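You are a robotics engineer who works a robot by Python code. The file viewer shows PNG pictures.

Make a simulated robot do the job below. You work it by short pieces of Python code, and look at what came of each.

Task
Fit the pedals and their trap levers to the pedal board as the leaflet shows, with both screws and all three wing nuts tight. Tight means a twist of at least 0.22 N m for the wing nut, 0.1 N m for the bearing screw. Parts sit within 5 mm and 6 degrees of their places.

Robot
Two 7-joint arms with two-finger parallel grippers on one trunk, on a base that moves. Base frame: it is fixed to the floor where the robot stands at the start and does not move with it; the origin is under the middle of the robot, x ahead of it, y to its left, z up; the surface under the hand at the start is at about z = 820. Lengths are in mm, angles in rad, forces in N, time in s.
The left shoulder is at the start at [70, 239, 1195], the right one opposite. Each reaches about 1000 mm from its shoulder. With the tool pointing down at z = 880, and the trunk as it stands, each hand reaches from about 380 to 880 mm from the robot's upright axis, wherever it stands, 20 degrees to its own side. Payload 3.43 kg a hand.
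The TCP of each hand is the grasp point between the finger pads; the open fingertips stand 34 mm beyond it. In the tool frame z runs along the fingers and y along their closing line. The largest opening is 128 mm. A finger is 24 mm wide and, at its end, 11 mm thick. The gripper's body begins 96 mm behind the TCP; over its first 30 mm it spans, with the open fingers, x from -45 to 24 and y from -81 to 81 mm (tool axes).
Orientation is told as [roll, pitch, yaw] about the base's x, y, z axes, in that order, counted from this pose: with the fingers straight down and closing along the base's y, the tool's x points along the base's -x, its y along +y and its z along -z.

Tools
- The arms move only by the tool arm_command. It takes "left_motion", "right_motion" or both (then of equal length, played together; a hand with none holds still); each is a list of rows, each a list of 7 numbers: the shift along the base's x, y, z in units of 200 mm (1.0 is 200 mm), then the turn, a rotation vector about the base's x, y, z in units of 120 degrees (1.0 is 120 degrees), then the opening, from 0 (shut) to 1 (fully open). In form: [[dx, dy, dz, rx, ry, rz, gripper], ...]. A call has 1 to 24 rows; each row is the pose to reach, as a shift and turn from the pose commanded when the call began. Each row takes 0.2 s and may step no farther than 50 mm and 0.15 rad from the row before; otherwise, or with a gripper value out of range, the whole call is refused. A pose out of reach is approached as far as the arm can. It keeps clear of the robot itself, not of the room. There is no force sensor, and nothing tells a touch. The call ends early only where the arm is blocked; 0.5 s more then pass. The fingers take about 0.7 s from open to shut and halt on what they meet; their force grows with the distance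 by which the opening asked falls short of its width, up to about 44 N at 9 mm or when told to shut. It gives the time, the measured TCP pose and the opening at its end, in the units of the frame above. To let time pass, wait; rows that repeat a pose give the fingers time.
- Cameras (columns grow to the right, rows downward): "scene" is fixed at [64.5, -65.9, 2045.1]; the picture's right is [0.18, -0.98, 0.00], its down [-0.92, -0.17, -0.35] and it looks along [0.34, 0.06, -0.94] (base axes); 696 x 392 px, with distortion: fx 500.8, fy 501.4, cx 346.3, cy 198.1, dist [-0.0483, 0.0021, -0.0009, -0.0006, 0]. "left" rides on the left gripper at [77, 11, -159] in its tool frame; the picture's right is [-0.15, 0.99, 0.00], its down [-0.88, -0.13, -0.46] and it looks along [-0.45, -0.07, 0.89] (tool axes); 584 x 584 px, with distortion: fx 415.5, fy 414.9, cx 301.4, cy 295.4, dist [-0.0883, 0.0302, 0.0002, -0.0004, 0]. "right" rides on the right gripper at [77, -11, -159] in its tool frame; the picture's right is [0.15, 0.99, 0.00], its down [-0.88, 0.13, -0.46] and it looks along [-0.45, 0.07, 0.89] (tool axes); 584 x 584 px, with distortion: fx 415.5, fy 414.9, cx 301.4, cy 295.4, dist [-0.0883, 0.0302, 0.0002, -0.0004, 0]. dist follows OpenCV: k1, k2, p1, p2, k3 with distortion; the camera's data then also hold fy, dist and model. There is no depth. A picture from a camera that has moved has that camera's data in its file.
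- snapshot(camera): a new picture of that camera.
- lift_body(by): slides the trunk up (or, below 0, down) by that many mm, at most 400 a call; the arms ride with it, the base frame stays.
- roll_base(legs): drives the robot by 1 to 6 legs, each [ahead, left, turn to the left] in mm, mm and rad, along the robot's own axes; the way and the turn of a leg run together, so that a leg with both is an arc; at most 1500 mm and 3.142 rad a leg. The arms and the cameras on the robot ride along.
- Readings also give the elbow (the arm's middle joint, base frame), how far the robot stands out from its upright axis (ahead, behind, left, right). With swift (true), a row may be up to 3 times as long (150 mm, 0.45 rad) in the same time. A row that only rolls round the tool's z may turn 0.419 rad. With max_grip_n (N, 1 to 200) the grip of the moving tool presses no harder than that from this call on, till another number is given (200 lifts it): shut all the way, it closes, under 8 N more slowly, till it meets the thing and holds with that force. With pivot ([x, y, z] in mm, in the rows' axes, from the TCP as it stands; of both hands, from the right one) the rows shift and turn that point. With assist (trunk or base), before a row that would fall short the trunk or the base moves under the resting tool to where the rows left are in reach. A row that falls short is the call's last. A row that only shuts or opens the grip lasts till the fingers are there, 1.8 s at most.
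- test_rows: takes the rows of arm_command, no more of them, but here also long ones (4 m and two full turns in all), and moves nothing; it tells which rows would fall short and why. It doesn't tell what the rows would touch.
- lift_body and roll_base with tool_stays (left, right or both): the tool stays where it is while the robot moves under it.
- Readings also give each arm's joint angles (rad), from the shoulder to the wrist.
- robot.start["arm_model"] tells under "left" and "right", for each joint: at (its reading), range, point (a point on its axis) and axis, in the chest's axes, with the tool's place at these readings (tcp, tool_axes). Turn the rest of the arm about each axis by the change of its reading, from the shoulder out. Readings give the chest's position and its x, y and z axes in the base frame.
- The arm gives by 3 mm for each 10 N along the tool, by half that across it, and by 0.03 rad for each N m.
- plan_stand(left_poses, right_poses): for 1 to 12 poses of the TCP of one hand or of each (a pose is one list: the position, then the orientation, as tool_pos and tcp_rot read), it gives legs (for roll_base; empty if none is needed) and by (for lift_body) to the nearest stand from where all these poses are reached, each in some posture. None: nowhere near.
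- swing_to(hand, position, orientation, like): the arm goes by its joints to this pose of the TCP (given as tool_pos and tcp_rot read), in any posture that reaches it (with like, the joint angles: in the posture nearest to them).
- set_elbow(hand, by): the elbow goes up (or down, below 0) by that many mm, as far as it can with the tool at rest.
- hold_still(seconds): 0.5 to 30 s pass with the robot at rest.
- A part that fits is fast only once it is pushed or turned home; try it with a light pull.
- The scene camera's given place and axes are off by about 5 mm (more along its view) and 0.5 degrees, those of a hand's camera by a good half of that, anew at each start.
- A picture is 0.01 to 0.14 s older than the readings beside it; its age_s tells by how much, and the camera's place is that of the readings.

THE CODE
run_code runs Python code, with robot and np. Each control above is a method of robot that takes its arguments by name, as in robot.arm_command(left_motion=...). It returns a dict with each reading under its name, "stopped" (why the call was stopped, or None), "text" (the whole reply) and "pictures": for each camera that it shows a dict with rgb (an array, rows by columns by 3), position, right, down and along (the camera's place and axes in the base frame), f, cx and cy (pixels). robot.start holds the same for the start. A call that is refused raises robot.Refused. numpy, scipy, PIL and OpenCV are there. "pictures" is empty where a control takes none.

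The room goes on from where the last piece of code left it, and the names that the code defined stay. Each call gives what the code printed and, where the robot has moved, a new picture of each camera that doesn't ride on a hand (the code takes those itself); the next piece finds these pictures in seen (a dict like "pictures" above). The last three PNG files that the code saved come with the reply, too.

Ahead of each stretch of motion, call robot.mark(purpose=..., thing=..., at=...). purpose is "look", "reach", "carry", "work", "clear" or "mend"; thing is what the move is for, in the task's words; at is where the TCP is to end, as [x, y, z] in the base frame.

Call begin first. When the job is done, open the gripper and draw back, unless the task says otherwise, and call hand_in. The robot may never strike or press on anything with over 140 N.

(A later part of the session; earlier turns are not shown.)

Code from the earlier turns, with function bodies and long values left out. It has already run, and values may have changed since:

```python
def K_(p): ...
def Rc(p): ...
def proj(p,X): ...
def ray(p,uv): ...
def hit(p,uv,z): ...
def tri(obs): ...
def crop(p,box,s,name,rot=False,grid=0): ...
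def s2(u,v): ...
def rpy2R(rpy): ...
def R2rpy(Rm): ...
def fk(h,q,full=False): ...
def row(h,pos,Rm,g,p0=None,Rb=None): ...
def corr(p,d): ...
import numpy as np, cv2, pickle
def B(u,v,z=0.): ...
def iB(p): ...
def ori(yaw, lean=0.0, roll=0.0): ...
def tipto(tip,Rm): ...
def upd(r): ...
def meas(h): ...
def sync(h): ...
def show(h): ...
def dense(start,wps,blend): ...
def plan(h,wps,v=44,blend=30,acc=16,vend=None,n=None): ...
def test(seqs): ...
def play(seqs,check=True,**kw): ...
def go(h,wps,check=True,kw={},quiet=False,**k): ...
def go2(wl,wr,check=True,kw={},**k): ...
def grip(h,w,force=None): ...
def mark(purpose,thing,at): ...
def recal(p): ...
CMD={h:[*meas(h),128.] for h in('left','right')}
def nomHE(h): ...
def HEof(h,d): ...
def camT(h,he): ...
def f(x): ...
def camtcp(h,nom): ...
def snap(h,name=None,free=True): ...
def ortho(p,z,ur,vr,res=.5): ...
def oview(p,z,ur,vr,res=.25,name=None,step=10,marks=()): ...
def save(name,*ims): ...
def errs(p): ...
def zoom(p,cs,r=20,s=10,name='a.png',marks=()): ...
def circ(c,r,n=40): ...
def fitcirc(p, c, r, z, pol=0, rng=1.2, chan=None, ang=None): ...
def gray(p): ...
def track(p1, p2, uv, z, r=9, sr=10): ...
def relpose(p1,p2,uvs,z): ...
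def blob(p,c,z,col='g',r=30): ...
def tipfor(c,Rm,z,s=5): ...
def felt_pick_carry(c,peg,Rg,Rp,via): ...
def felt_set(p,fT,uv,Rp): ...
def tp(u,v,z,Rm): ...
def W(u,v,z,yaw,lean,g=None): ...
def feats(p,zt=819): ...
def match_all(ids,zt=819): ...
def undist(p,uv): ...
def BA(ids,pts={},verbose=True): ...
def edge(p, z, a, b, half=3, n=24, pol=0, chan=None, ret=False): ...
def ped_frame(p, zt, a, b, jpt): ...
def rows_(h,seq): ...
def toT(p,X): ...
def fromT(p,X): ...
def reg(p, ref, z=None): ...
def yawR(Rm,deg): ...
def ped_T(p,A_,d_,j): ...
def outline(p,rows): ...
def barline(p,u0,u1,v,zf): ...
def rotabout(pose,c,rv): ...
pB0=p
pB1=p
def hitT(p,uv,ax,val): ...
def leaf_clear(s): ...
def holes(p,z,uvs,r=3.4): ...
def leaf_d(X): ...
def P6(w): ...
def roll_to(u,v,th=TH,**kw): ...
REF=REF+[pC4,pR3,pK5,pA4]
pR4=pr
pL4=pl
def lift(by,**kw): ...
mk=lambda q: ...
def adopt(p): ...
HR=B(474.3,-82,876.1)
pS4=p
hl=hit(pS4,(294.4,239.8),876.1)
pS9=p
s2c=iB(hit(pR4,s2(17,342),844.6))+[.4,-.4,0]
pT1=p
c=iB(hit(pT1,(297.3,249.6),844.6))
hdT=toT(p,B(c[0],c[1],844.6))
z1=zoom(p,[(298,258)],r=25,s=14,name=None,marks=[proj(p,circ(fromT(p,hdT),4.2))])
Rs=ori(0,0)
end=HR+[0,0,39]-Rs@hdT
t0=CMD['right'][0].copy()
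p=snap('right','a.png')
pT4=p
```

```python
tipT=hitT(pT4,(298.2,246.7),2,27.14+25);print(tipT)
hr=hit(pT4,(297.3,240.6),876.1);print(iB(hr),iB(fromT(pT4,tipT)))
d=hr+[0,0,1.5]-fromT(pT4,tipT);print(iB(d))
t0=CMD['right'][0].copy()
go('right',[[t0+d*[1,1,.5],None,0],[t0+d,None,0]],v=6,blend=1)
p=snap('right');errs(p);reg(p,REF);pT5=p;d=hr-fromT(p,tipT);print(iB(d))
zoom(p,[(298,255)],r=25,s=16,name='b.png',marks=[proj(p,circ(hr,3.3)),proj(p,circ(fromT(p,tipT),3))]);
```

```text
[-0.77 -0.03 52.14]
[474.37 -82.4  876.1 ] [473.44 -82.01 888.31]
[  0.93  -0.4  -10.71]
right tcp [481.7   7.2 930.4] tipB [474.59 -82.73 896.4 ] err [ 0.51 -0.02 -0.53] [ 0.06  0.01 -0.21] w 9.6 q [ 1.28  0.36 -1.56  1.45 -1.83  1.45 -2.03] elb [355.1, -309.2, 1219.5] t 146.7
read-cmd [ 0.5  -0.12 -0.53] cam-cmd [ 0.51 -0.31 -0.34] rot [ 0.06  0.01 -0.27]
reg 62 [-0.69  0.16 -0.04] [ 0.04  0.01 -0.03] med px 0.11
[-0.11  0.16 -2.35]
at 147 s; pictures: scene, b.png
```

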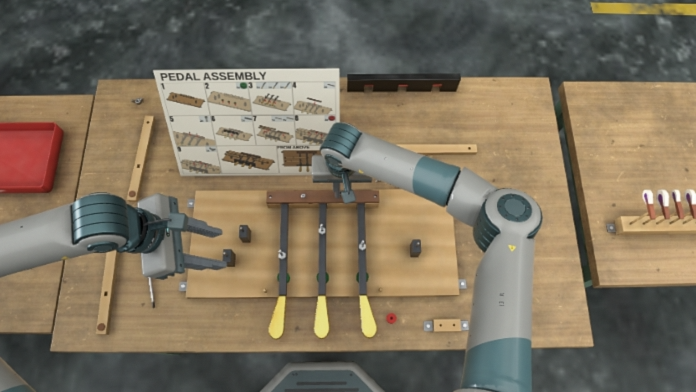

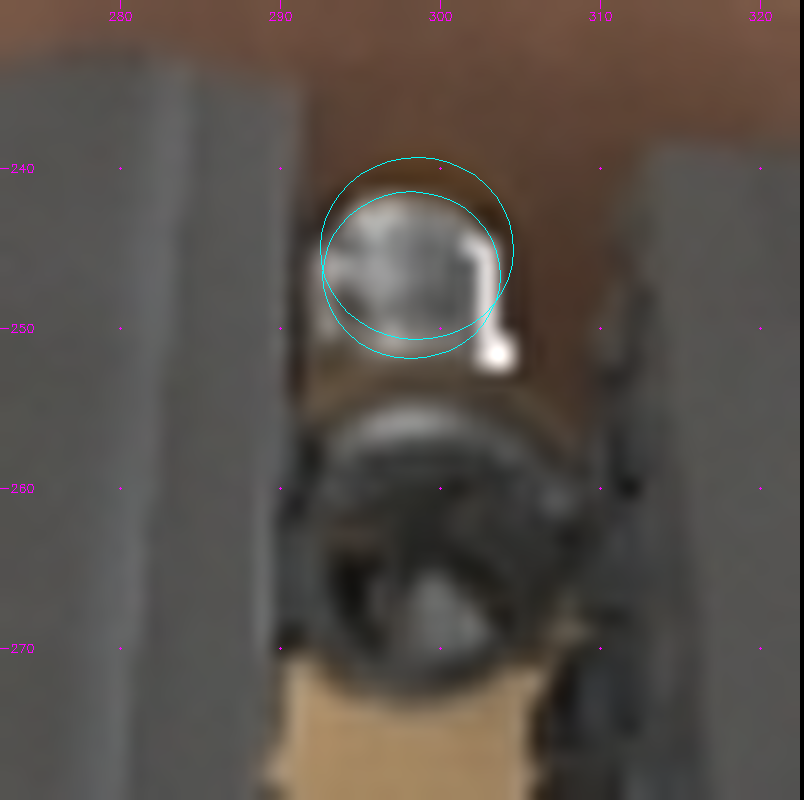

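```python
t0=CMD['right'][0].copy()
go('right',[[t0+B(-.1,.1,-18.8),None,0]],v=5,blend=0)
p=snap('right',free=False);errs(p);reg(p,REF);pT6=p;print(iB(fromT(p,tipT)),iB(fromT(p,[0,0,34])))
zoom(p,[(298,255)],r=25,s=16,name='b.png',marks=[proj(p,circ(hr,3.3)),proj(p,circ(fromT(p,hdT),4.2))]);
```

```text
right tcp [481.2   7.7 913.1] tipB [474.26 -82.15 879.1 ] err [-0.23  0.47  1.26] [ 0.08 -0.1  -0.21] w 9.6 q [ 1.26  0.35 -1.57  1.43 -1.85  1.43 -2.04] elb [353.0, -302.3, 1206.8] t 147.8
read-cmd [-0.14  0.51  1.26] cam-cmd [ 1.17 -0.78  1.52] rot [ 0.07 -0.07 -0.3 ]
reg 58 [-0.59  0.62 -0.72] [-0.01  0.01 -0.03] med px 0.19
[475.09 -82.18 860.37] [474.3  -82.17 878.51]
at 148 s; pictures: scene, b.png
```

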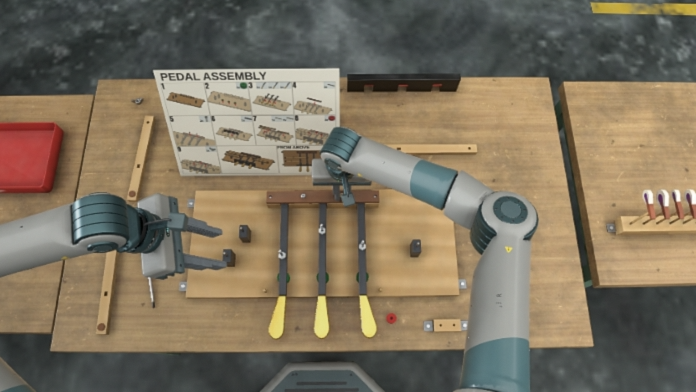

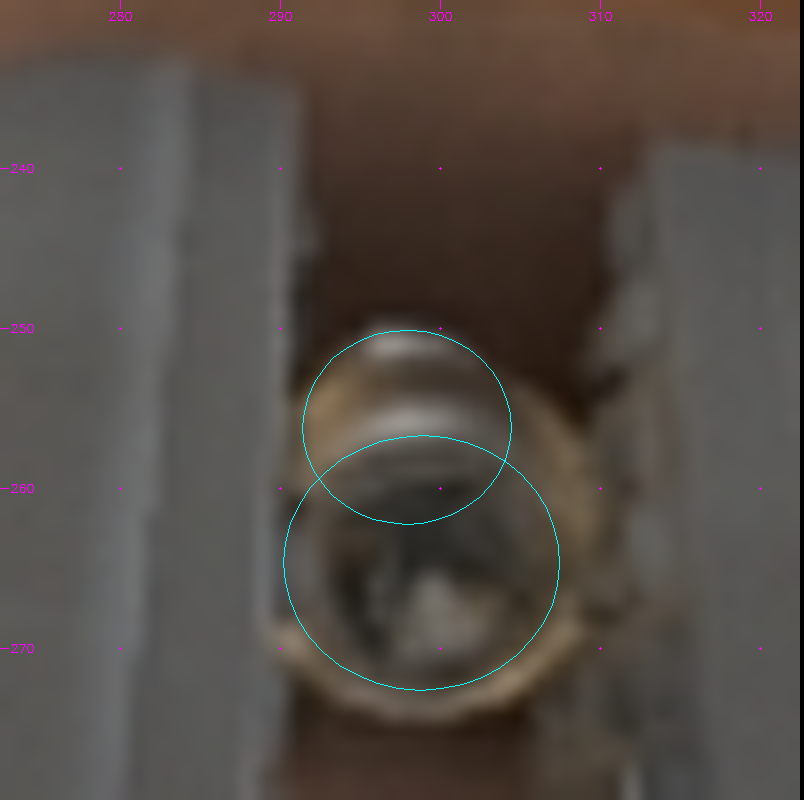

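```python
mark('clear','bearing screw',CMD['right'][0]+[0,0,80])
grip('right',30)
p=snap('right',free=False);errs(p);reg(p,REF);pT7=p
z1=zoom(p,[(298,256)],r=22,s=14,name=None,marks=[proj(p,circ(np.r_[hr[:2],z],r)) for z,r in((885,4.2),(876.1,3.3))]);
S2=snap('scene');butt=iB(hit(pB0,s2(1023,302),833));stip=iB(hit(S2,(153,307),826));print(butt,stip,np.linalg.norm(butt-stip))
a=(butt-stip)[:2];a/=np.linalg.norm(a);ysd=180+np.degrees(np.arctan2(a[1],a[0]));G=butt[:2]-88*a;print(ysd,G)
t0=CMD['right'][0].copy()
mark('reach','screwdriver',W(G[0],G[1],825,ysd,0)[0])
wl=[W(G[0],G[1]-30,1040,150,8,60),W(G[0],G[1],940,ysd,0,62)]
wr=[[t0+[0,0,120],None,40],W(470,-60,1180,-50,0,64)]
go2(wl,wr)
p=snap('left','a.png');errs(p);reg(p,[pB0,pB1,pL4]);pD1=p
save('b.png',*z1,oview(p,833,(180,430),(330,450),.3,step=10))
```

```text
right tcp [479.8   8.2 914. ] tipB [472.91 -81.43 880.  ] err [-1.63  0.97  2.16] [ 0.    0.   -0.21] w 30.3 q [ 1.26  0.35 -1.57  1.43 -1.85  1.43 -2.04] elb [351.2, -302.5, 1206.6] t 148.4
read-cmd [-1.42  1.26  2.16] cam-cmd [ 0.49 -1.22  1.51] rot [-0.03 -0.02 -0.22]
reg 42 [-0.7   0.31 -0.9 ] [ 0.1   0.01 -0.03] med px 0.22
[413.47 420.56 833.  ] [210.15 371.79 826.  ] 209.2052211044552
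193.4880252930977 [327.89 400.03]
left tcp [248.  455.  976.3] tipB [328.52 400.87 942.3 ] err [0.47 0.84 2.3 ] [0.18 0.02 0.21] w 61.3 q [ 1.28  1.2  -1.54  2.   -1.77  1.4   1.05] elb [-44.1, 618.5, 1277.9] t 152.0
right tcp [ 472.    26.6 1215.4] tipB [ 468.75  -61.93 1181.4 ] err [-0.94 -2.11  1.4 ] [-0.03 -0.13  0.06] w 63.5 q [ 1.68  0.33 -1.41  1.49 -1.49  1.77 -1.09] elb [368.9, -292.9, 1383.1] t 152.0
read-cmd [0.61 0.73 2.3 ] cam-cmd [-0.91  0.95  1.16] rot [ 0.13 -0.06  0.21]
reg 13 [0.86 0.71 0.37] [ 0.02 -0.02  0.01] med px 0.15
at 152 s; pictures: scene, a.png, b.png
```

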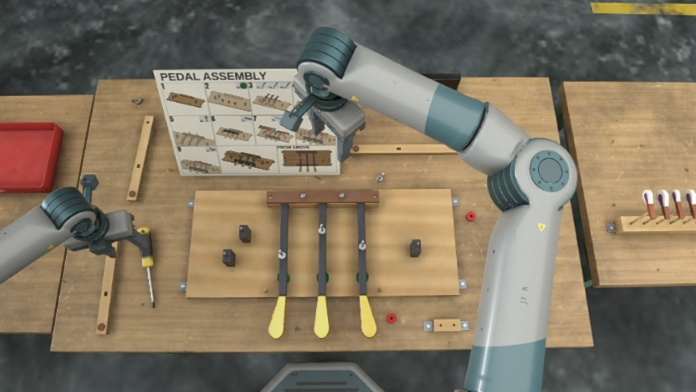

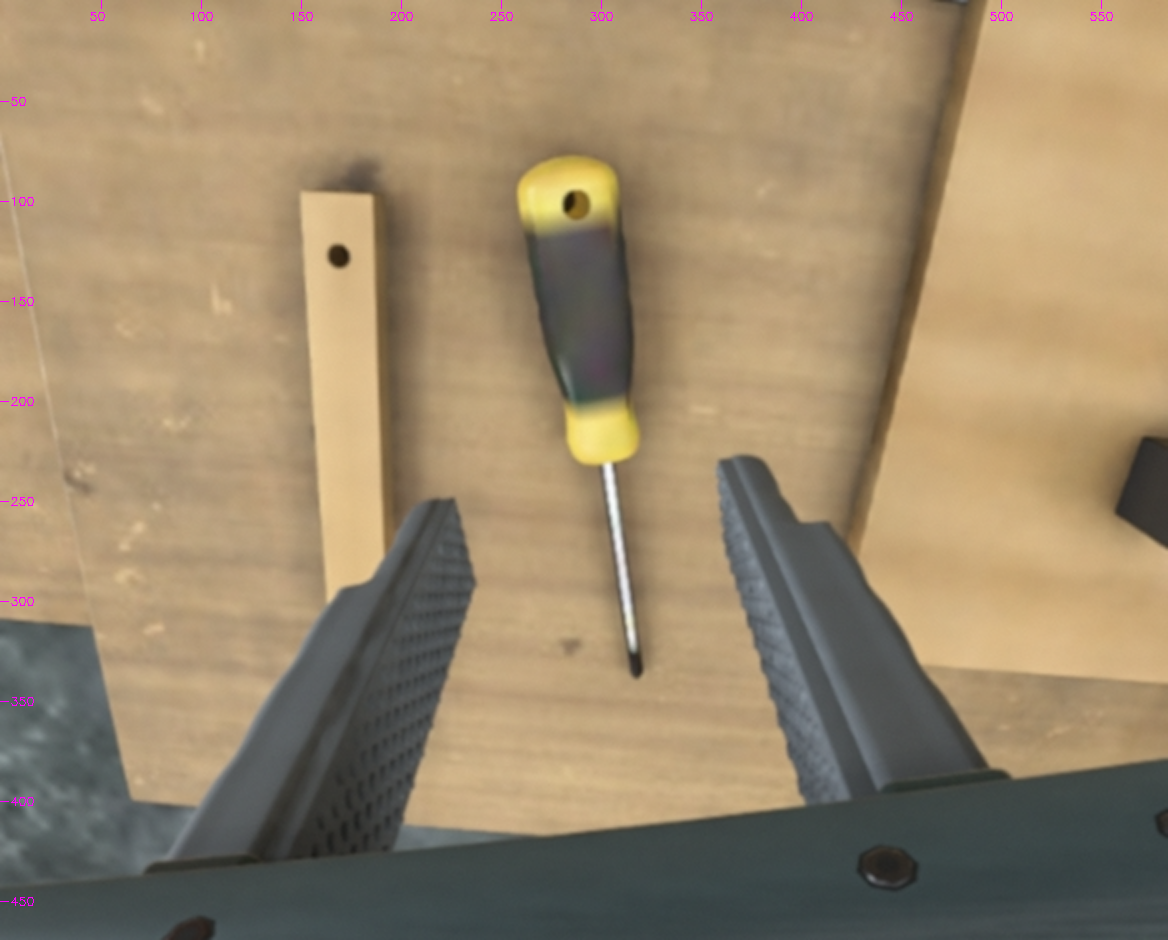

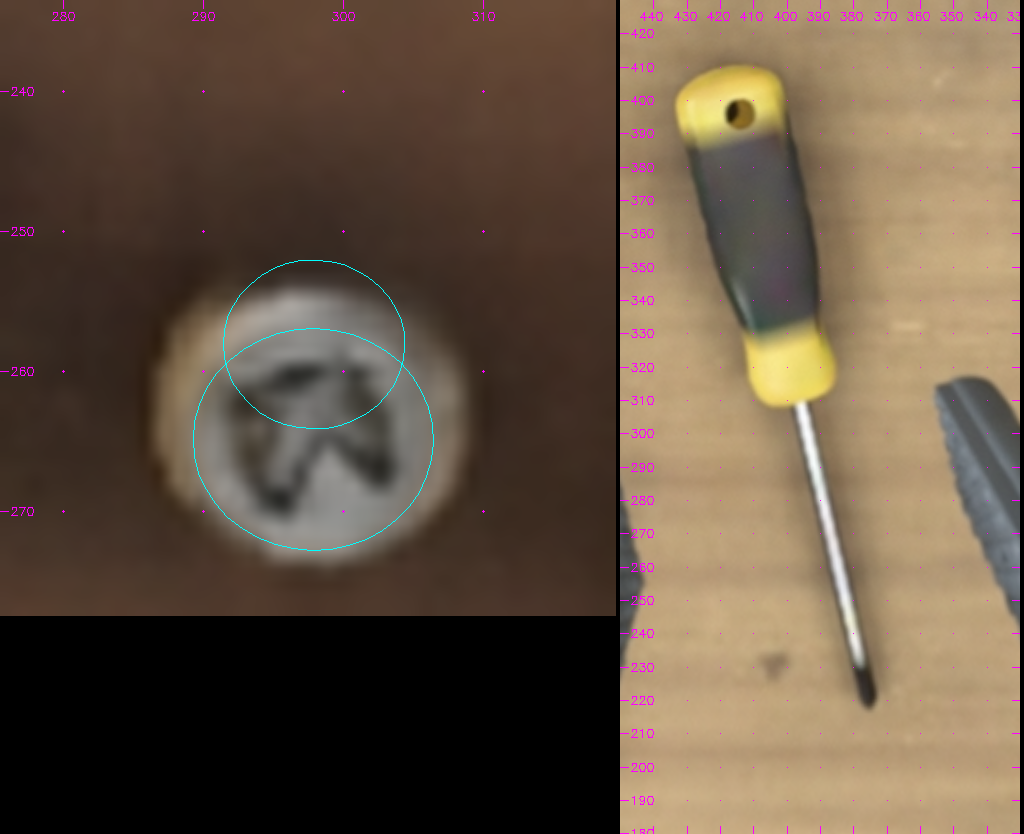

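```python
adopt(pD1)
tp_=iB(hit(pD1,s2(637,678),832));he=iB(hit(pD1,s2(606,463),832));bt=iB(hit(pD1,s2(566,157),832));print(tp_,he,bt)
e1=edge(pD1,832,(395,432),(350,421),4);e2=edge(pD1,832,(400,400),(355,391),4);print(e1,e2)
a=np.array([409-217.5,418-375.3]);a/=np.linalg.norm(a);ysd=180+np.degrees(np.arctan2(a[1],a[0]));G=np.array([327.5,399.8]);SD0=(G.copy(),ysd)
go('left',[W(G[0],G[1],870,ysd,0,54),W(G[0],G[1],819,ysd,0,48)],v=35,blend=10)
p0=snap('left',free=False);errs(p0);pD2=p0
grip('left',0,200)
p=snap('left',free=False);errs(p);pD3=p;print(iB(fromT(p,[0,0,34])))
save('a.png',cv2.resize(p0['rgb'][:450,160:440],None,fx=2.3,fy=2.3),cv2.resize(p['rgb'][:450,160:440],None,fx=2.3,fy=2.3))
```

```text
[216.9  374.86 832.  ] [308.87 396.33 832.  ] [409.78 418.38 832.  ]
(array([394.76, 432.99]), array([349.85, 421.62])) (array([399.9 , 400.52]), array([355.05, 390.75]))
left tcp [246.9 454.2 853.9] tipB [327.29 400.29 819.9 ] err [-0.29  0.34  0.9 ] [0.18 0.02 0.21] w 48.4 q [ 1.11  1.11 -1.64  1.85 -1.92  1.18  1.04] elb [-21.2, 604.3, 1231.6] t 153.8
read-cmd [-0.22  0.38  0.9 ] cam-cmd [-0.73 -1.7   0.56] rot [ 0.14 -0.05  0.18]
left tcp [247.3 454.5 853.8] tipB [327.69 400.43 819.8 ] err [0.11 0.64 0.8 ] [0.03 0.08 0.15] w 26.6 q [ 1.11  1.11 -1.63  1.85 -1.92  1.18  1.03] elb [-21.2, 604.3, 1231.6] t 154.6
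read-cmd [0.23 0.6  0.8 ] cam-cmd [-0.39 -1.05  0.05] rot [0.   0.02 0.14]
[327.41 399.58 819.43]
at 155 s; pictures: scene, a.png
```

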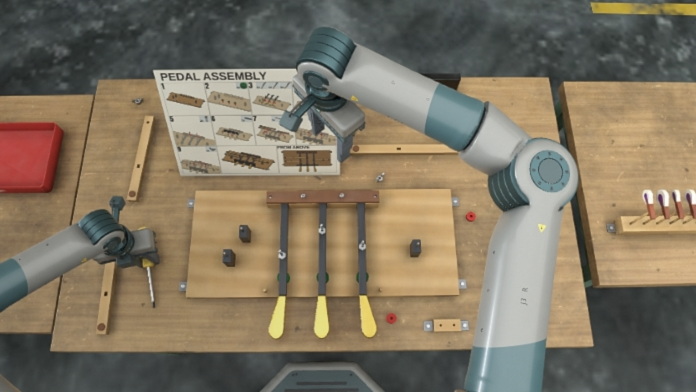

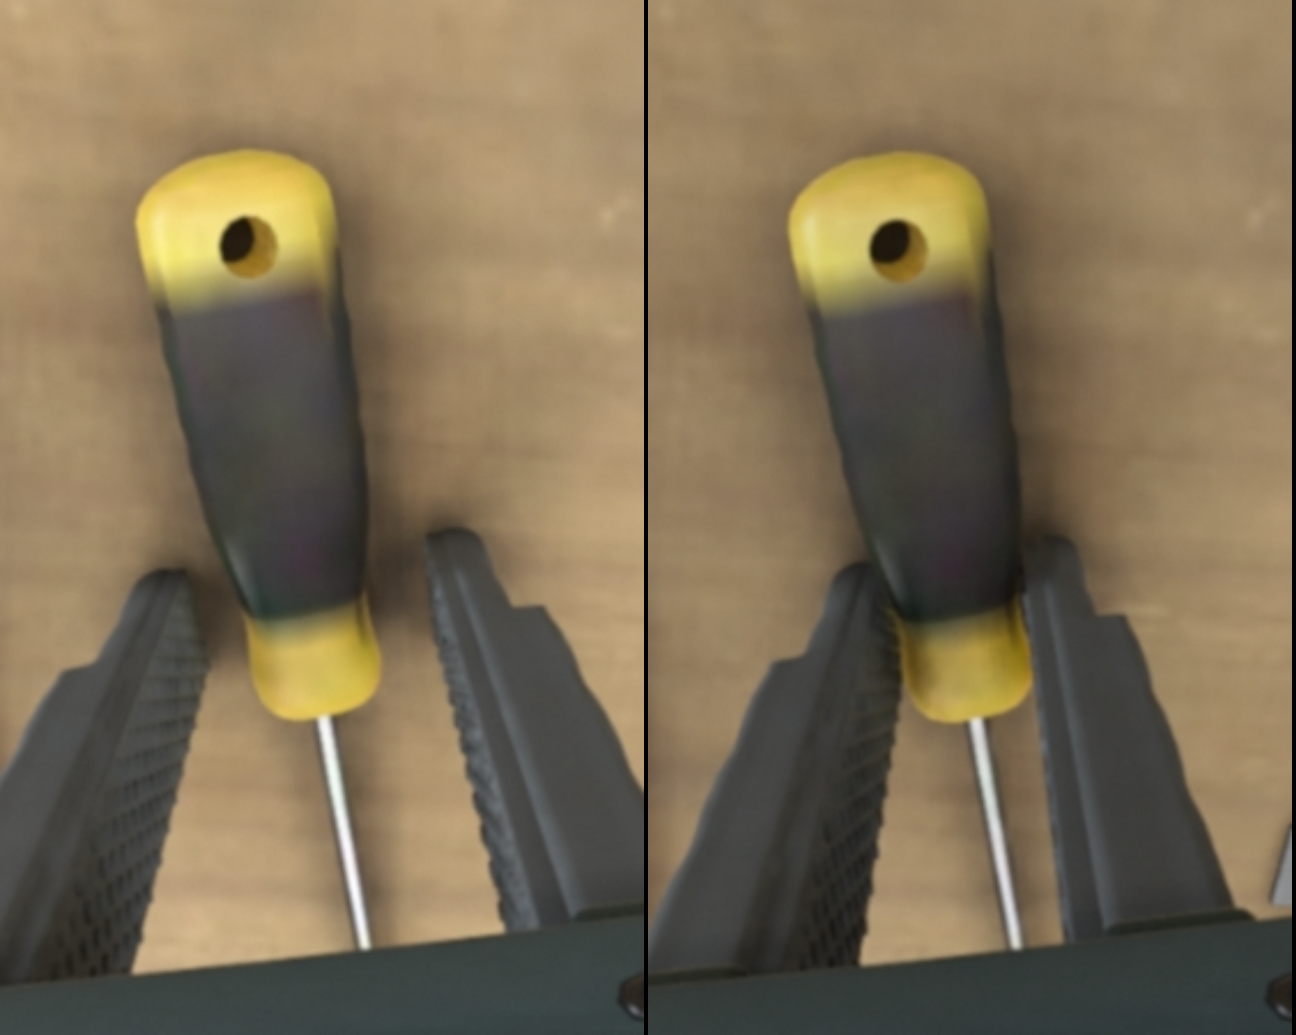

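```python
axL=np.array([0,0,21.4]);Rh=ori(130,90);print(iB(Rh[:,0]),iB(Rh[:,2]))
endL=B(474.6,13,1058)-Rh@axL
wps=[W(*G,960,ysd,0,0),W(390,290,1050,165,42,0),[endL,Rh,0]]
s=plan('left',wps,v=42);print(len(s),test({'left':s}),leaf_clear(s))
for q in s[::2]: print(iB(q[0]+q[1]@(axL+[-113.5,0,0])),iB(q[0]+q[1]@(axL+[85,0,0])))
```

```text
[ 0. -0.  1.] [ 0.64 -0.77 -0.  ]
20 every row is in reach 176.7435597920585
[216.72 375.1  847.5 ] [410.46 418.3  847.5 ]
[216.72 375.1  921.05] [410.46 418.3  921.05]
[224.61 366.85 972.62] [419.67 396.35 994.64]
[244.79 350.52 973.61] [ 432.87  354.53 1036.94]
[271.34 332.55 977.05] [ 440.52  312.97 1079.  ]
[304.72 305.47 980.36] [ 444.69  267.49 1115.89]
[347.34 238.45 965.6 ] [ 454.93  199.06 1127.7 ]
[391.14 165.46 953.8 ] [ 463.    132.79 1135.93]
[434.58  88.93 946.71] [ 469.29   70.   1141.23]
[469.16  23.71 944.54] [ 473.86   20.77 1142.96]
at 155 s; pictures: scene
```

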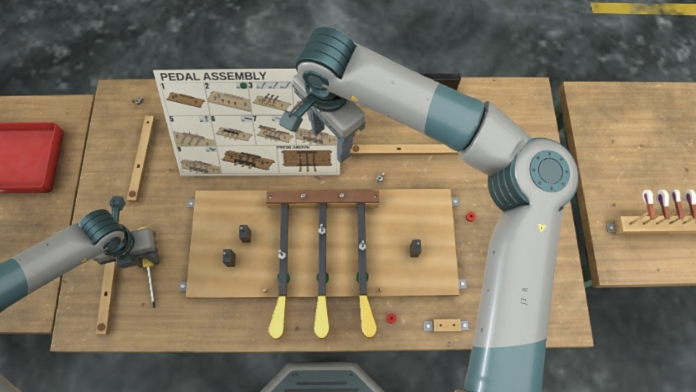

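```python
mark('carry','screwdriver',endL)
n=len(s);sr=plan('right',[W(474.6,13,1175,-50,0,56)],n=8);sr=[list(CMD['right'])]*(n-8)+sr
play({'left':s,'right':sr});show('left');show('right')
pl=snap('left','a.png');errs(pl);pr=snap('right','b.png');errs(pr);pH1l,pH1r=pl,pr
```

```text
left tcp [ 446.1  113.5 1060.8] tipB [ 481.39    2.34 1060.79] err [-1.18 -1.33  2.8 ] [-0.11  0.12  0.21] w 26.6 q [ 0.5   0.64 -0.88  1.95 -2.75  0.18  0.4 ] elb [-3.8, 472.4, 1026.6] t 159.8
right tcp [ 464.7  102.9 1210.4] tipB [ 475.61   14.32 1176.4 ] err [0.85 1.61 1.4 ] [-0.22  0.18 -0.17] w 56.6 q [ 1.69  0.16 -1.44  1.35 -1.49  1.74 -1.06] elb [365.3, -220.4, 1391.0] t 159.8
read-cmd [-1.4  -1.08  2.8 ] cam-cmd [-2.58 -0.67  1.95] rot [-0.08  0.19  0.2 ]
read-cmd [1.14 1.43 1.4 ] cam-cmd [-0.6  -0.04  0.43] rot [-0.13  0.23 -0.1 ]
at 160 s; pictures: scene, a.png, b.png
```

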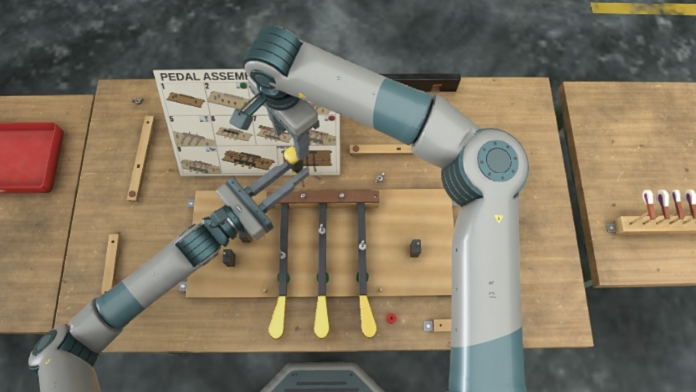

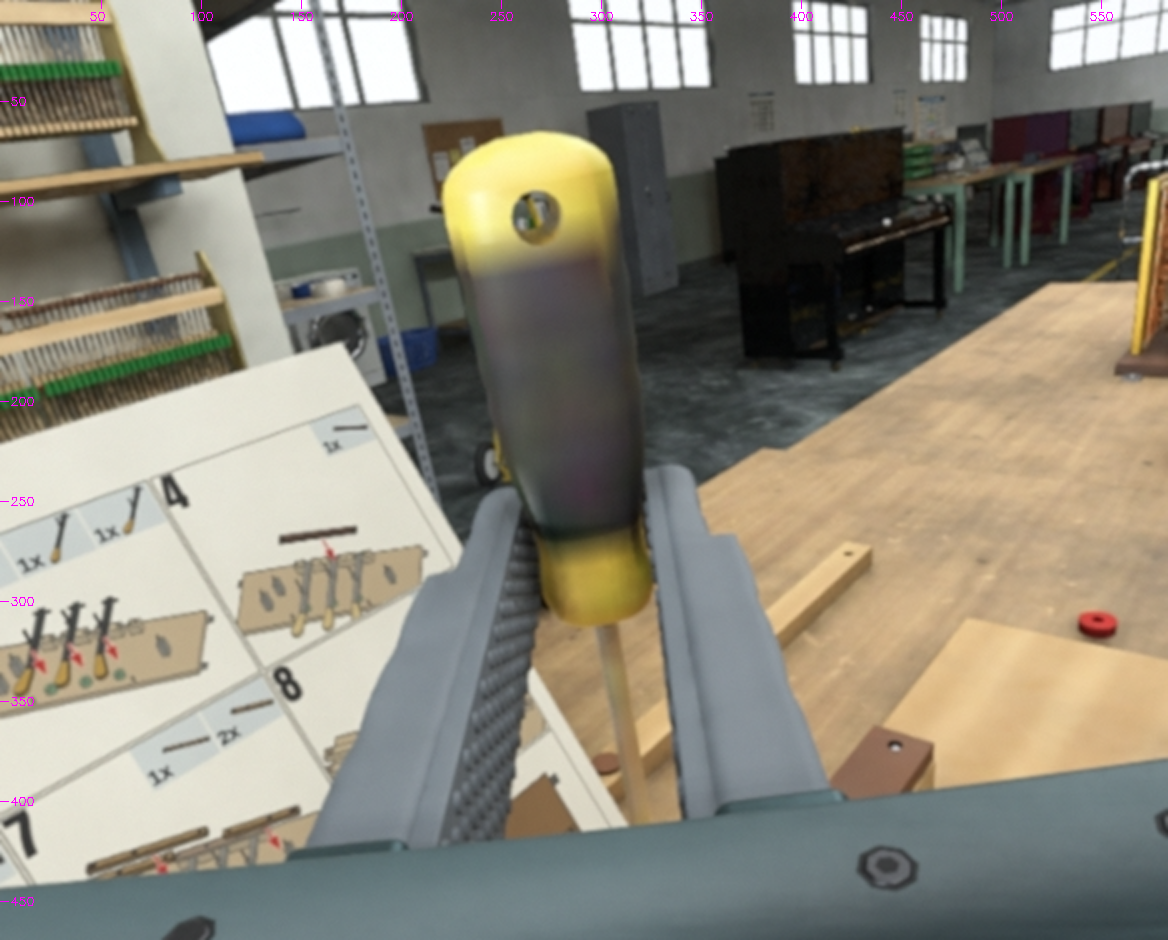

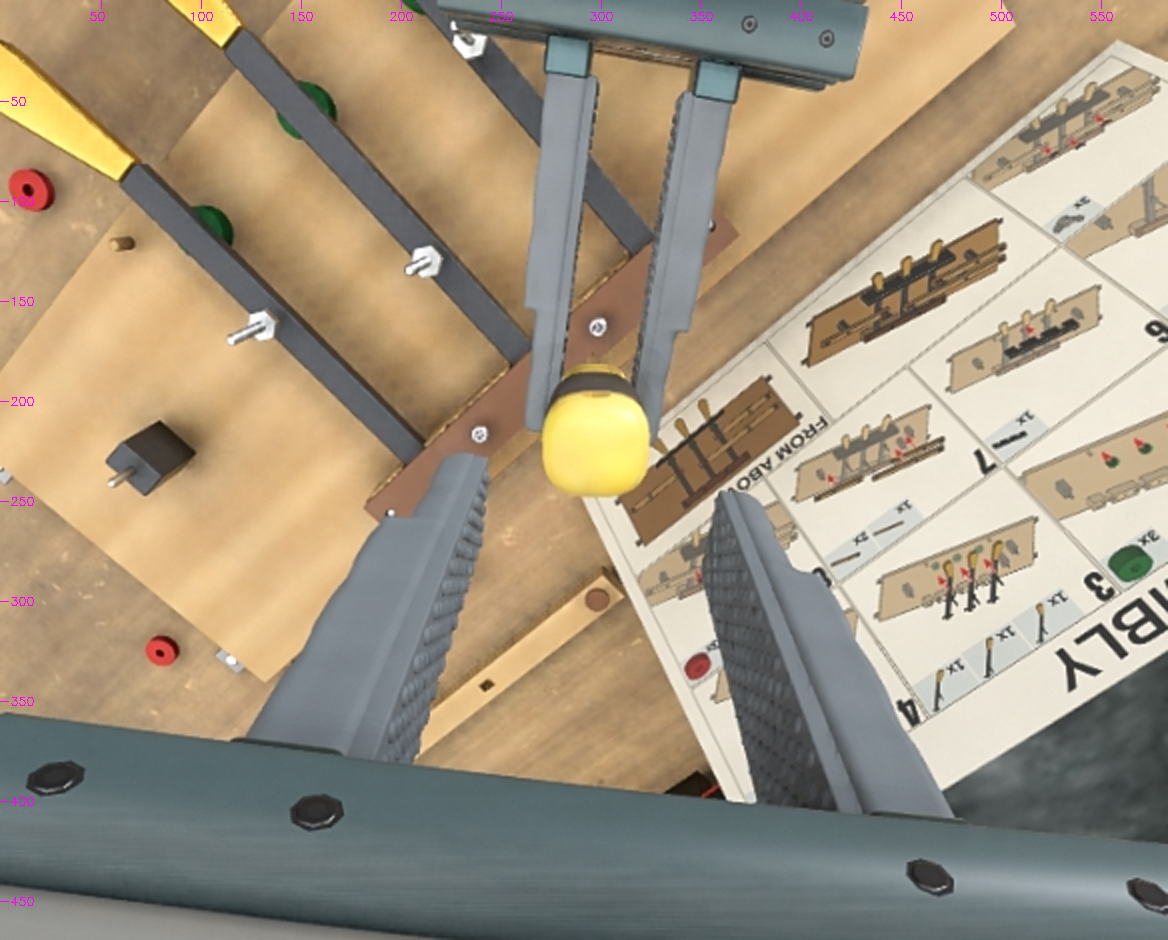

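```python
reg(pH1r,REF+[pS4,pT4])
def sq(c,Rm,hw,n=48,e=3.2):
    a=np.arange(n)*2*np.pi/n;r=hw/(np.abs(np.cos(a))**e+np.abs(np.sin(a))**e)**(1/e)
    return c+np.outer(r*np.cos(a),Rm[:,0])+np.outer(r*np.sin(a),Rm[:,1])
def sdmodel(p_l,ax=axL):
    Rm=p_l['tR'][:,[1,2,0]];f=lambda x:fromT(p_l,ax+[x,0,0])
    return [sq(f(73),Rm,16.2),sq(f(30),Rm,15.8),sq(f(-11),Rm,13),sq(f(-20),Rm,2.7,e=2),sq(f(-60),Rm,2.7,e=2)]
M=sdmodel(pH1l);print(iB(fromT(pH1l,axL)),iB(fromT(pH1l,axL+[85,0,0])),iB(fromT(pH1l,axL+[-113,0,0])))
save('a.png',*zoom(pH1r,[(298,212)],r=50,s=8,name=None,marks=[proj(pH1r,m) for m in M]),*zoom(pH1l,[(290,235)],r=190,s=2,name=None,marks=[proj(pH1l,m) for m in M]))
print(iB(hit(pH1r,s2(598,326),884.5)),iB(hit(pH1r,s2(480,434),884.5)))
```

```text
reg 110 [0.19 0.53 1.38] [ 0.14 -0.01  0.08] med px 0.1
[ 473.33   12.46 1059.56] [ 473.62   12.58 1144.56] [472.95  12.31 946.56]
[474.2   13.36 884.5 ] [474.42 -81.88 884.5 ]
at 160 s; pictures: a.png
```

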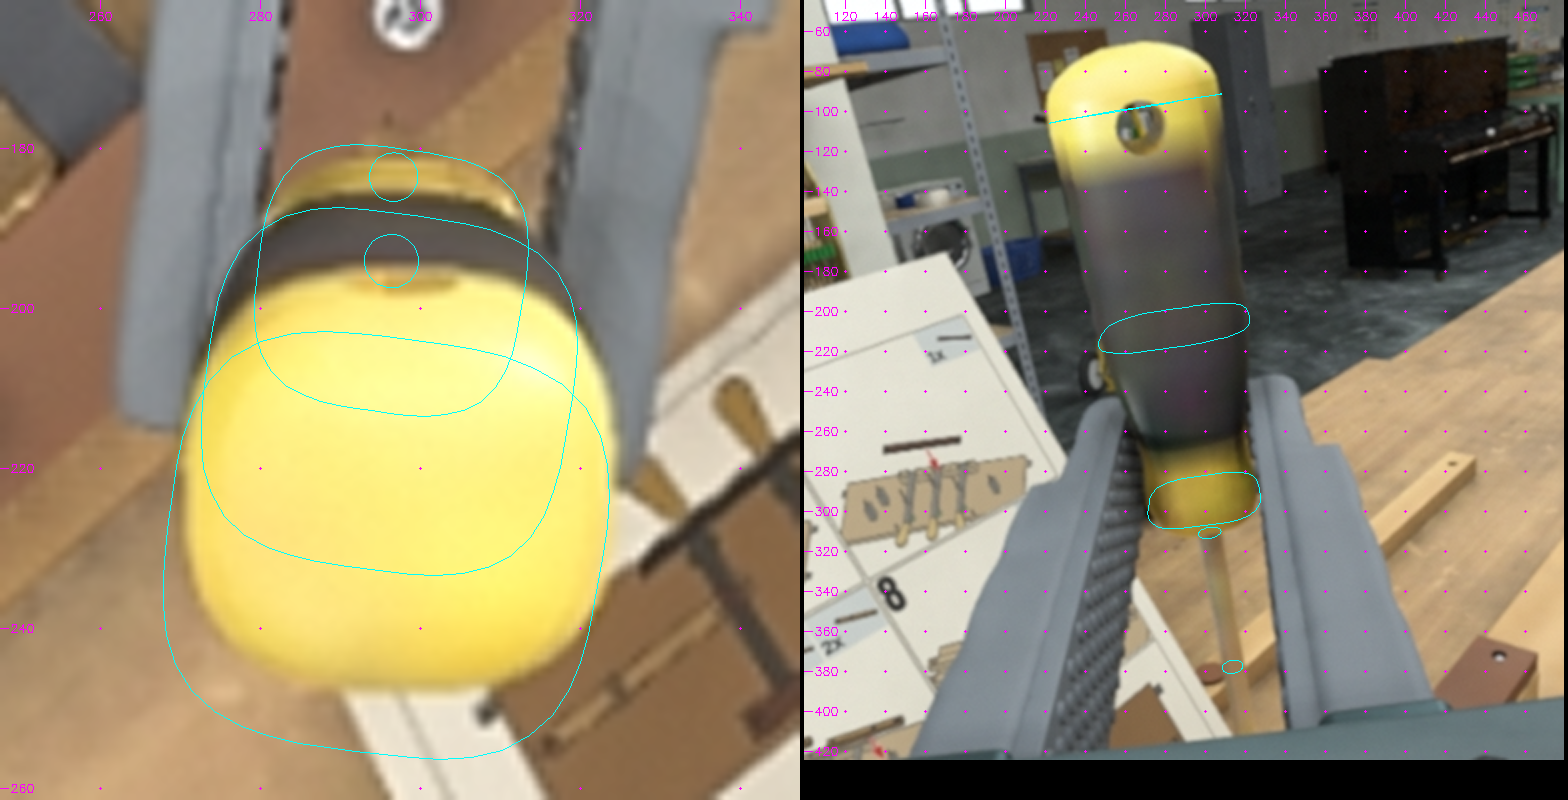

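```python
Xh,e=tri([(pH1l,(267.6,107.5)),(pH1r,(298,196.6))]);print(toT(pH1l,Xh),e)
def onplane(p,uv,pl,ax,val):
    o=toT(pl,p['position']);d=ray(p,uv)[0]@pl['tR'];return o+d*(val-o[ax])/d[ax]
print('butt centre',onplane(pH1r,(297.5,221.3),pH1l,0,73),'sides',onplane(pH1r,(270.3,222),pH1l,0,73),onplane(pH1r,(324.7,221),pH1l,0,73))
print('far edge',onplane(pH1r,(296,247.7),pH1l,0,76),'near',onplane(pH1r,(298,194.7),pH1l,0,63),'bulge',onplane(pH1r,(298,186),pH1l,0,30),'flange',onplane(pH1r,(298,180.5),pH1l,0,-11))
for uv in[(302.7,315),(315.8,400)]: print('shaft',hitT(pH1l,uv,2,22.5))
print('table: hole',iB(tri([(pB0,s2(1084,290)),(pD1,s2(576,204)),(pD2,(160+248/2.3,246/2.3))])[0]))
zoom(pH1r,[(298,212)],r=42,s=10,name='a.png');
```

```text
[70.08  1.48  1.73] [0.18, 0.18]
butt centre [73.   -0.39 15.68] sides [73.   15.49 18.38] [ 73.   -16.3   13.19]
far edge [76.   -1.68 31.17] near [63.    1.24  2.26] bulge [30.    1.04  4.13] flange [-11.     0.48   8.69]
shaft [-23.    -0.16  22.5 ]
shaft [-75.98  -0.92  22.5 ]
table: hole [396.04 413.48 847.16]
at 160 s; pictures: a.png
```

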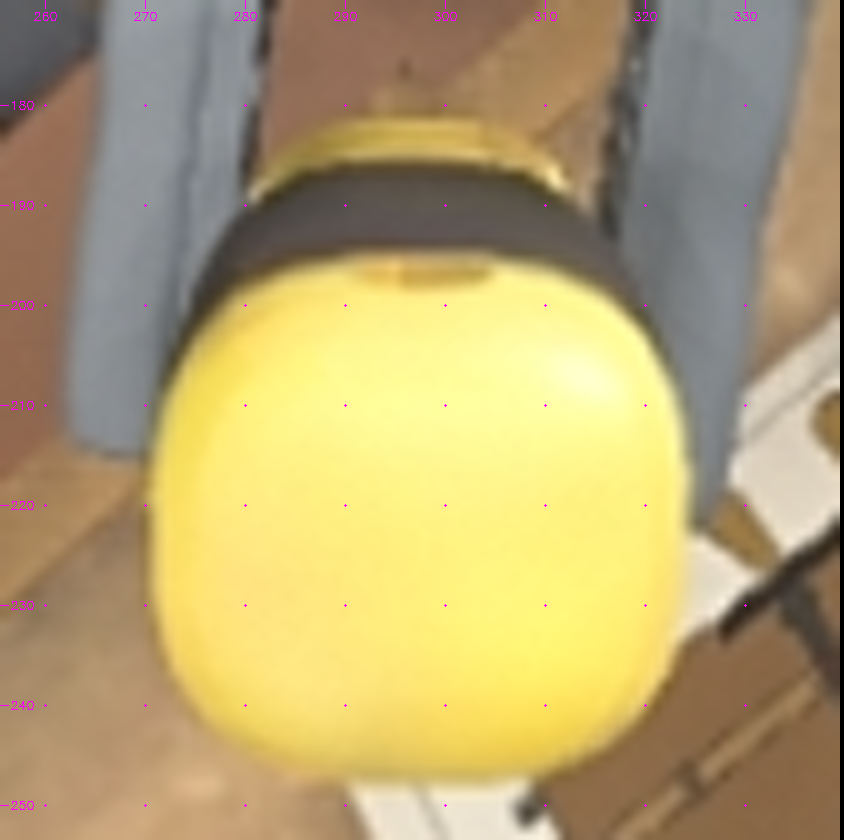

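```python
adopt(pH1r)
aL=np.array([83,0,16.6-22.]);aL/=np.linalg.norm(aL);P72=np.array([72,-.3,16.6])
nL=np.array([0,.117,-.993]);nL-=aL*(nL@aL);nL/=np.linalg.norm(nL)
RRL=np.c_[nL,np.cross(-aL,nL),-aL]
Rr=pH1l['tR']@RRL
tipat=lambda x:tipto(fromT(pH1l,P72+aL*(x-72)),Rr)
print(iB(Rr[:,2]),iB(Rr[:,0]),iB(tipat(28)))
mark('reach','screwdriver',tipat(28))
go('right',[[tipat(100),Rr,54],[tipat(28),Rr,48]],v=25,blend=6)
pr=snap('right',free=False);errs(pr);pl=snap('left',free=False);pH2r,pH2l=pr,pl
Rm=np.eye(3)
M=[fromT(pr,sq(np.array([0,0,z]),Rm,hw)) for z,hw in((34-44,15.8),(32,15.4),(73,13.2))]
save('a.png',*zoom(pr,[(298,280)],r=80,s=5,name=None,marks=[proj(pr,m) for m in M]),*zoom(pl,[(280,200)],r=190,s=2,name=None))
```

```text
[ 0.04 -0.05 -1.  ] [-0.73  0.68 -0.06] [ 471.09   15.91 1121.58]
right tcp [ 461.1  102.1 1120.4] tipB [ 473.24   12.45 1086.47] err [ 1.24 -1.39 -1.18] [-0.25  0.15 -0.1 ] w 48.5 q [ 1.59  0.16 -1.53  1.42 -1.61  1.66 -1.13] elb [370.7, -217.3, 1344.1] t 161.8
read-cmd [ 0.96 -1.6  -1.18] cam-cmd [-0.13 -0.65 -1.59] rot [-0.2   0.11 -0.09]
at 162 s; pictures: scene, a.png
```

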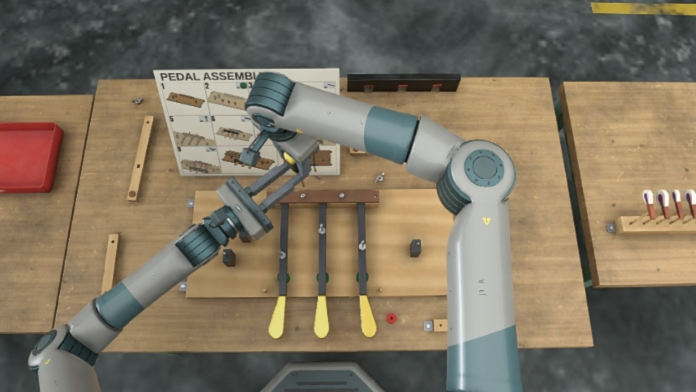

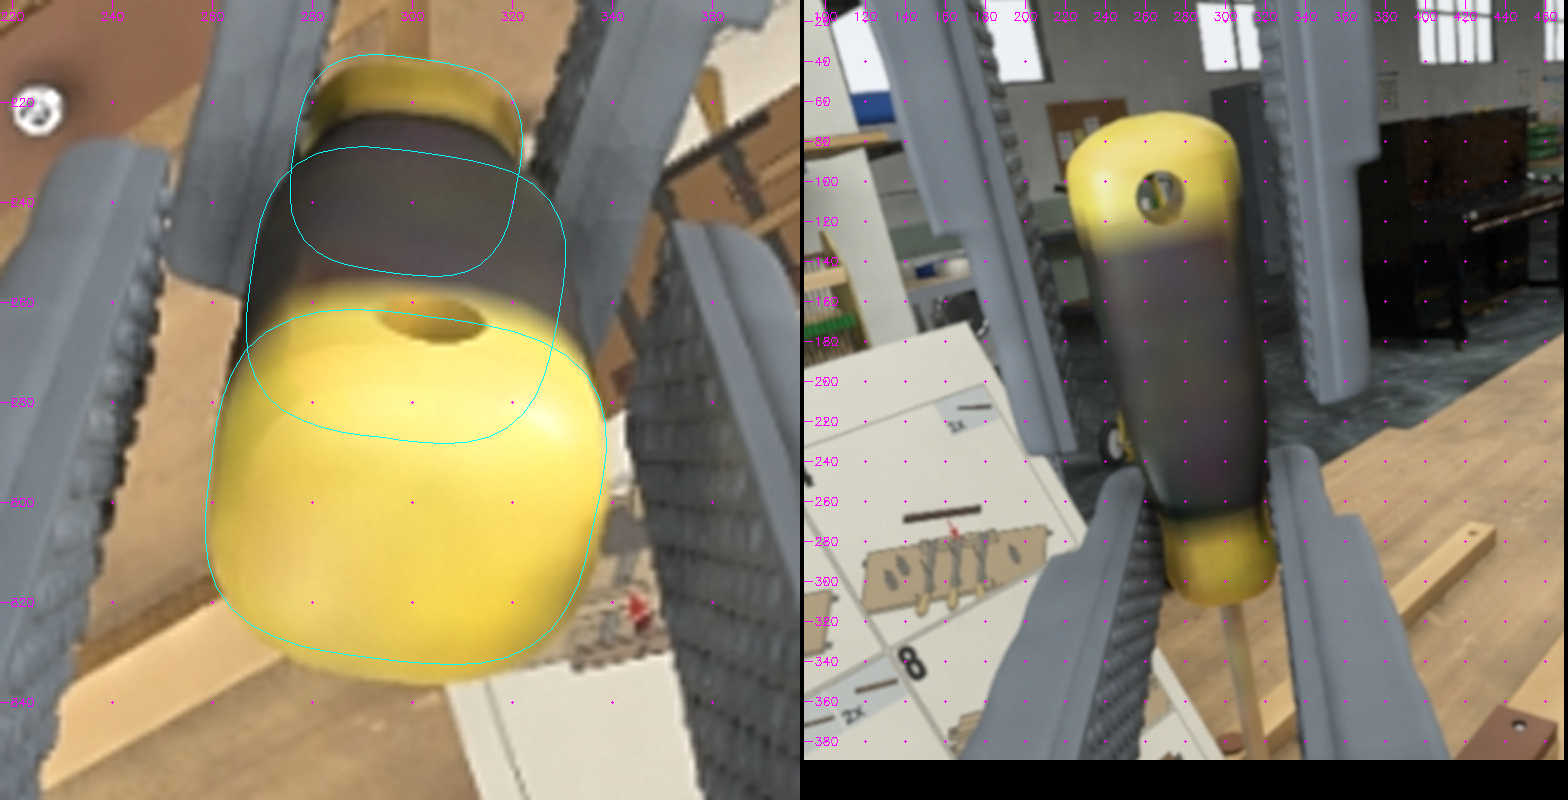

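```python
grip('right',0,200)
pr=snap('right',free=False);errs(pr);pl=snap('left',free=False);pH3r,pH3l=pr,pl
HAND={h:[CMD[h][0].copy(),CMD[h][1].copy()] for h in CMD}
mark('clear','screwdriver',W(441,75,960,118,70)[0])
grip('left',70)
pr=snap('right',free=False);errs(pr);pH4r=pr
t0=CMD['left'][0].copy();zl=CMD['left'][1][:,2]
sl=plan('left',[[t0-65*zl,None,90],W(436,80,1010,122,78,100),W(441,75,962,118,70,100)],v=30,blend=15)
Rv=ori(35,0);endR=B(474.3,13.2,884.5+25)-Rv@[0,0,176]
sr=[list(CMD['right'])]*3+plan('right',[[endR,Rv,0]]);print(len(sl),len(sr))
mark('carry','screwdriver',endR)
play({'left':sl,'right':sr});show('left');show('right')
pl=snap('left','a.png');errs(pl);pr=snap('right','b.png');errs(pr);pV1l,pV1r=pl,pr
```

```text
right tcp [ 460.6  102.1 1120.7] tipB [ 472.99   12.55 1086.78] err [ 0.74 -1.39 -0.88] [-0.16 -0.24 -0.08] w 31.0 q [ 1.59  0.16 -1.53  1.42 -1.62  1.65 -1.12] elb [373.3, -217.9, 1342.1] t 162.7
read-cmd [ 0.47 -1.51 -0.88] cam-cmd [-1.2  -0.02 -1.88] rot [-0.2  -0.17 -0.08]
left tcp [ 446.2  113.9 1060.7] tipB [ 481.59    2.74 1060.84] err [ 0.12 -0.1   1.12] [-0.25 -0.1   0.27] w 70.3 q [ 0.5   0.64 -0.88  1.95 -2.75  0.17  0.4 ] elb [-3.8, 472.4, 1026.6] t 163.5
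read-cmd [-0.1  -1.3  -1.18] cam-cmd [-0.85 -1.62 -1.35] rot [-0.26 -0.29 -0.02]
8 16
left tcp [401.  180.3 972.8] tipB [442.55  74.12 961.18] err [ 1.72 -0.55 -0.83] [-0.07  0.07 -0.05] w 100.2 q [ 1.09  0.92 -1.71  1.88 -2.25 -0.04  0.21] elb [40.2, 569.4, 1199.3] t 167.7
right tcp [ 462.8  101.5 1085.3] tipB [ 473.63   13.38 1051.3 ] err [-0.72  0.07 -0.2 ] [-0.04 -0.04 -0.03] w 31.0 q [ 1.54  0.18 -1.55  1.41 -1.61  1.58 -2.53] elb [372.3, -227.9, 1321.0] t 167.7
read-cmd [ 1.59 -0.86 -0.83] cam-cmd [-0.13  0.27 -1.6 ] rot [-0.08  0.09 -0.01]
read-cmd [-0.69  0.21 -0.2 ] cam-cmd [ 0.64 -0.83 -2.35] rot [-0.07 -0.09 -0.02]
at 168 s; pictures: scene, a.png, b.png
```

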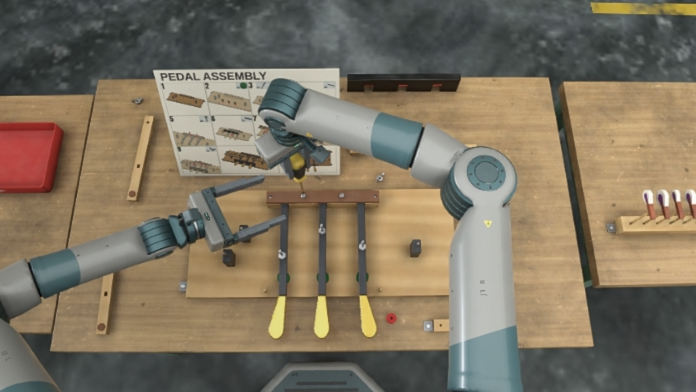

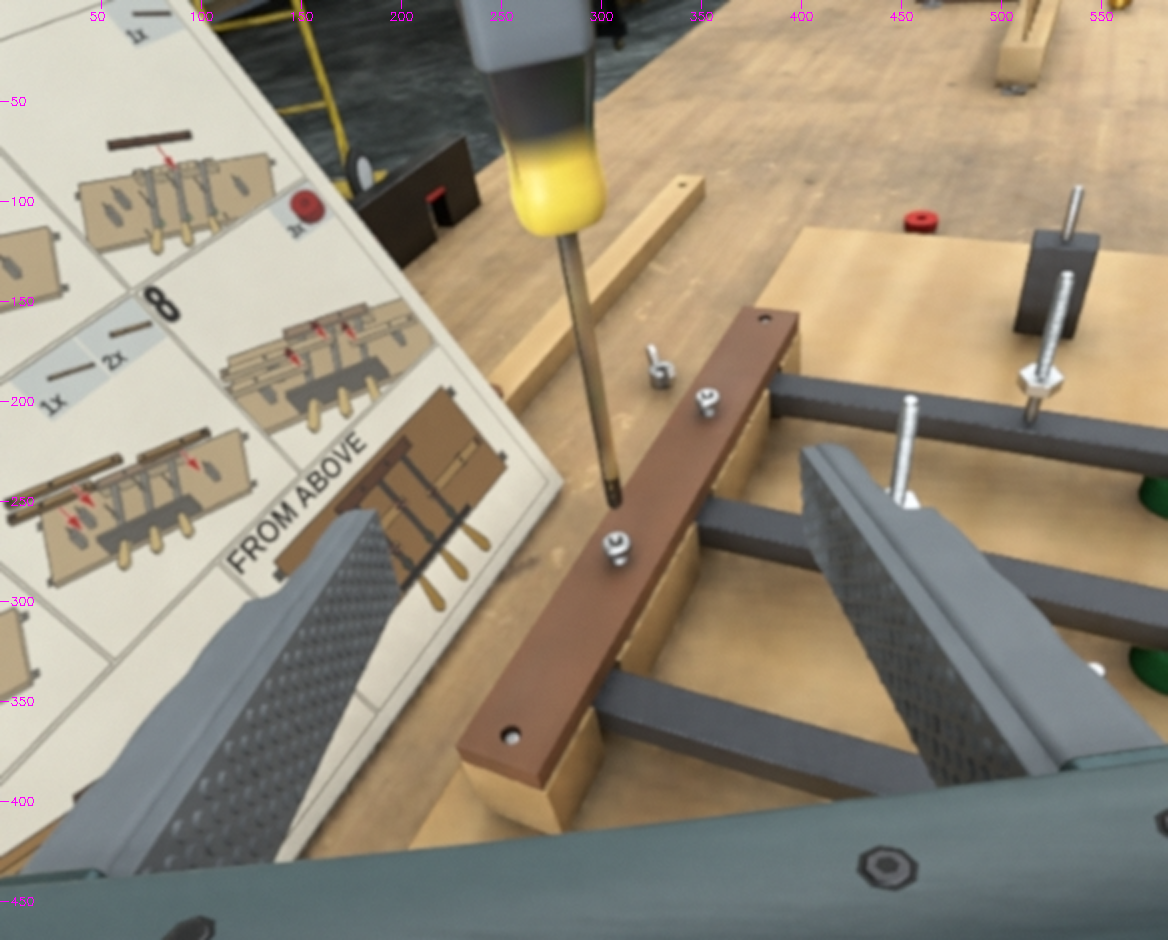

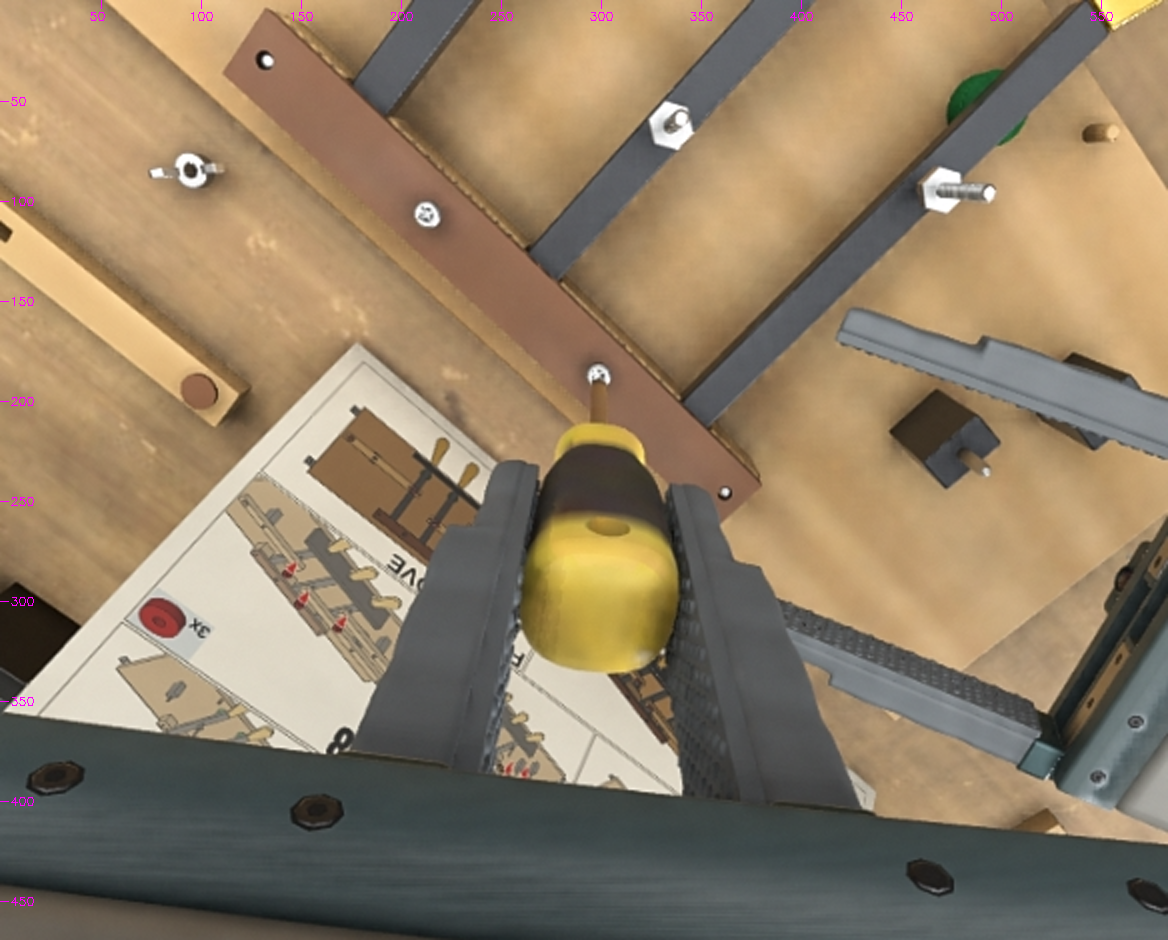

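```python
REF2=REF+[pS4,pT4,pR4]
reg(pV1r,REF2)
save('a.png',*zoom(pV1l,[(307,260),(353,201)],r=26,s=11,name=None),*zoom(pV1r,[(299,195)],r=26,s=11,name=None))
save('b.png',*zoom(pV1l,[(256,368),(382,159),(284,120)],r=14,s=14,name=None),*zoom(pV1r,[(362,246),(132,30)],r=14,s=14,name=None))
save('c.png',oview(pS9,884.5,(467,482),(5,20),.03,step=5),oview(pT7,884.5,(467,482),(-90,-75),.03,step=5),oview(pV1r,884.5,(467,482),(-90,-75),.03,step=5))
```

```text
reg 155 [-0.81 -0.83 -0.88] [0.01 0.07 0.02] med px 0.11
at 168 s; pictures: a.png, b.png, c.png
```

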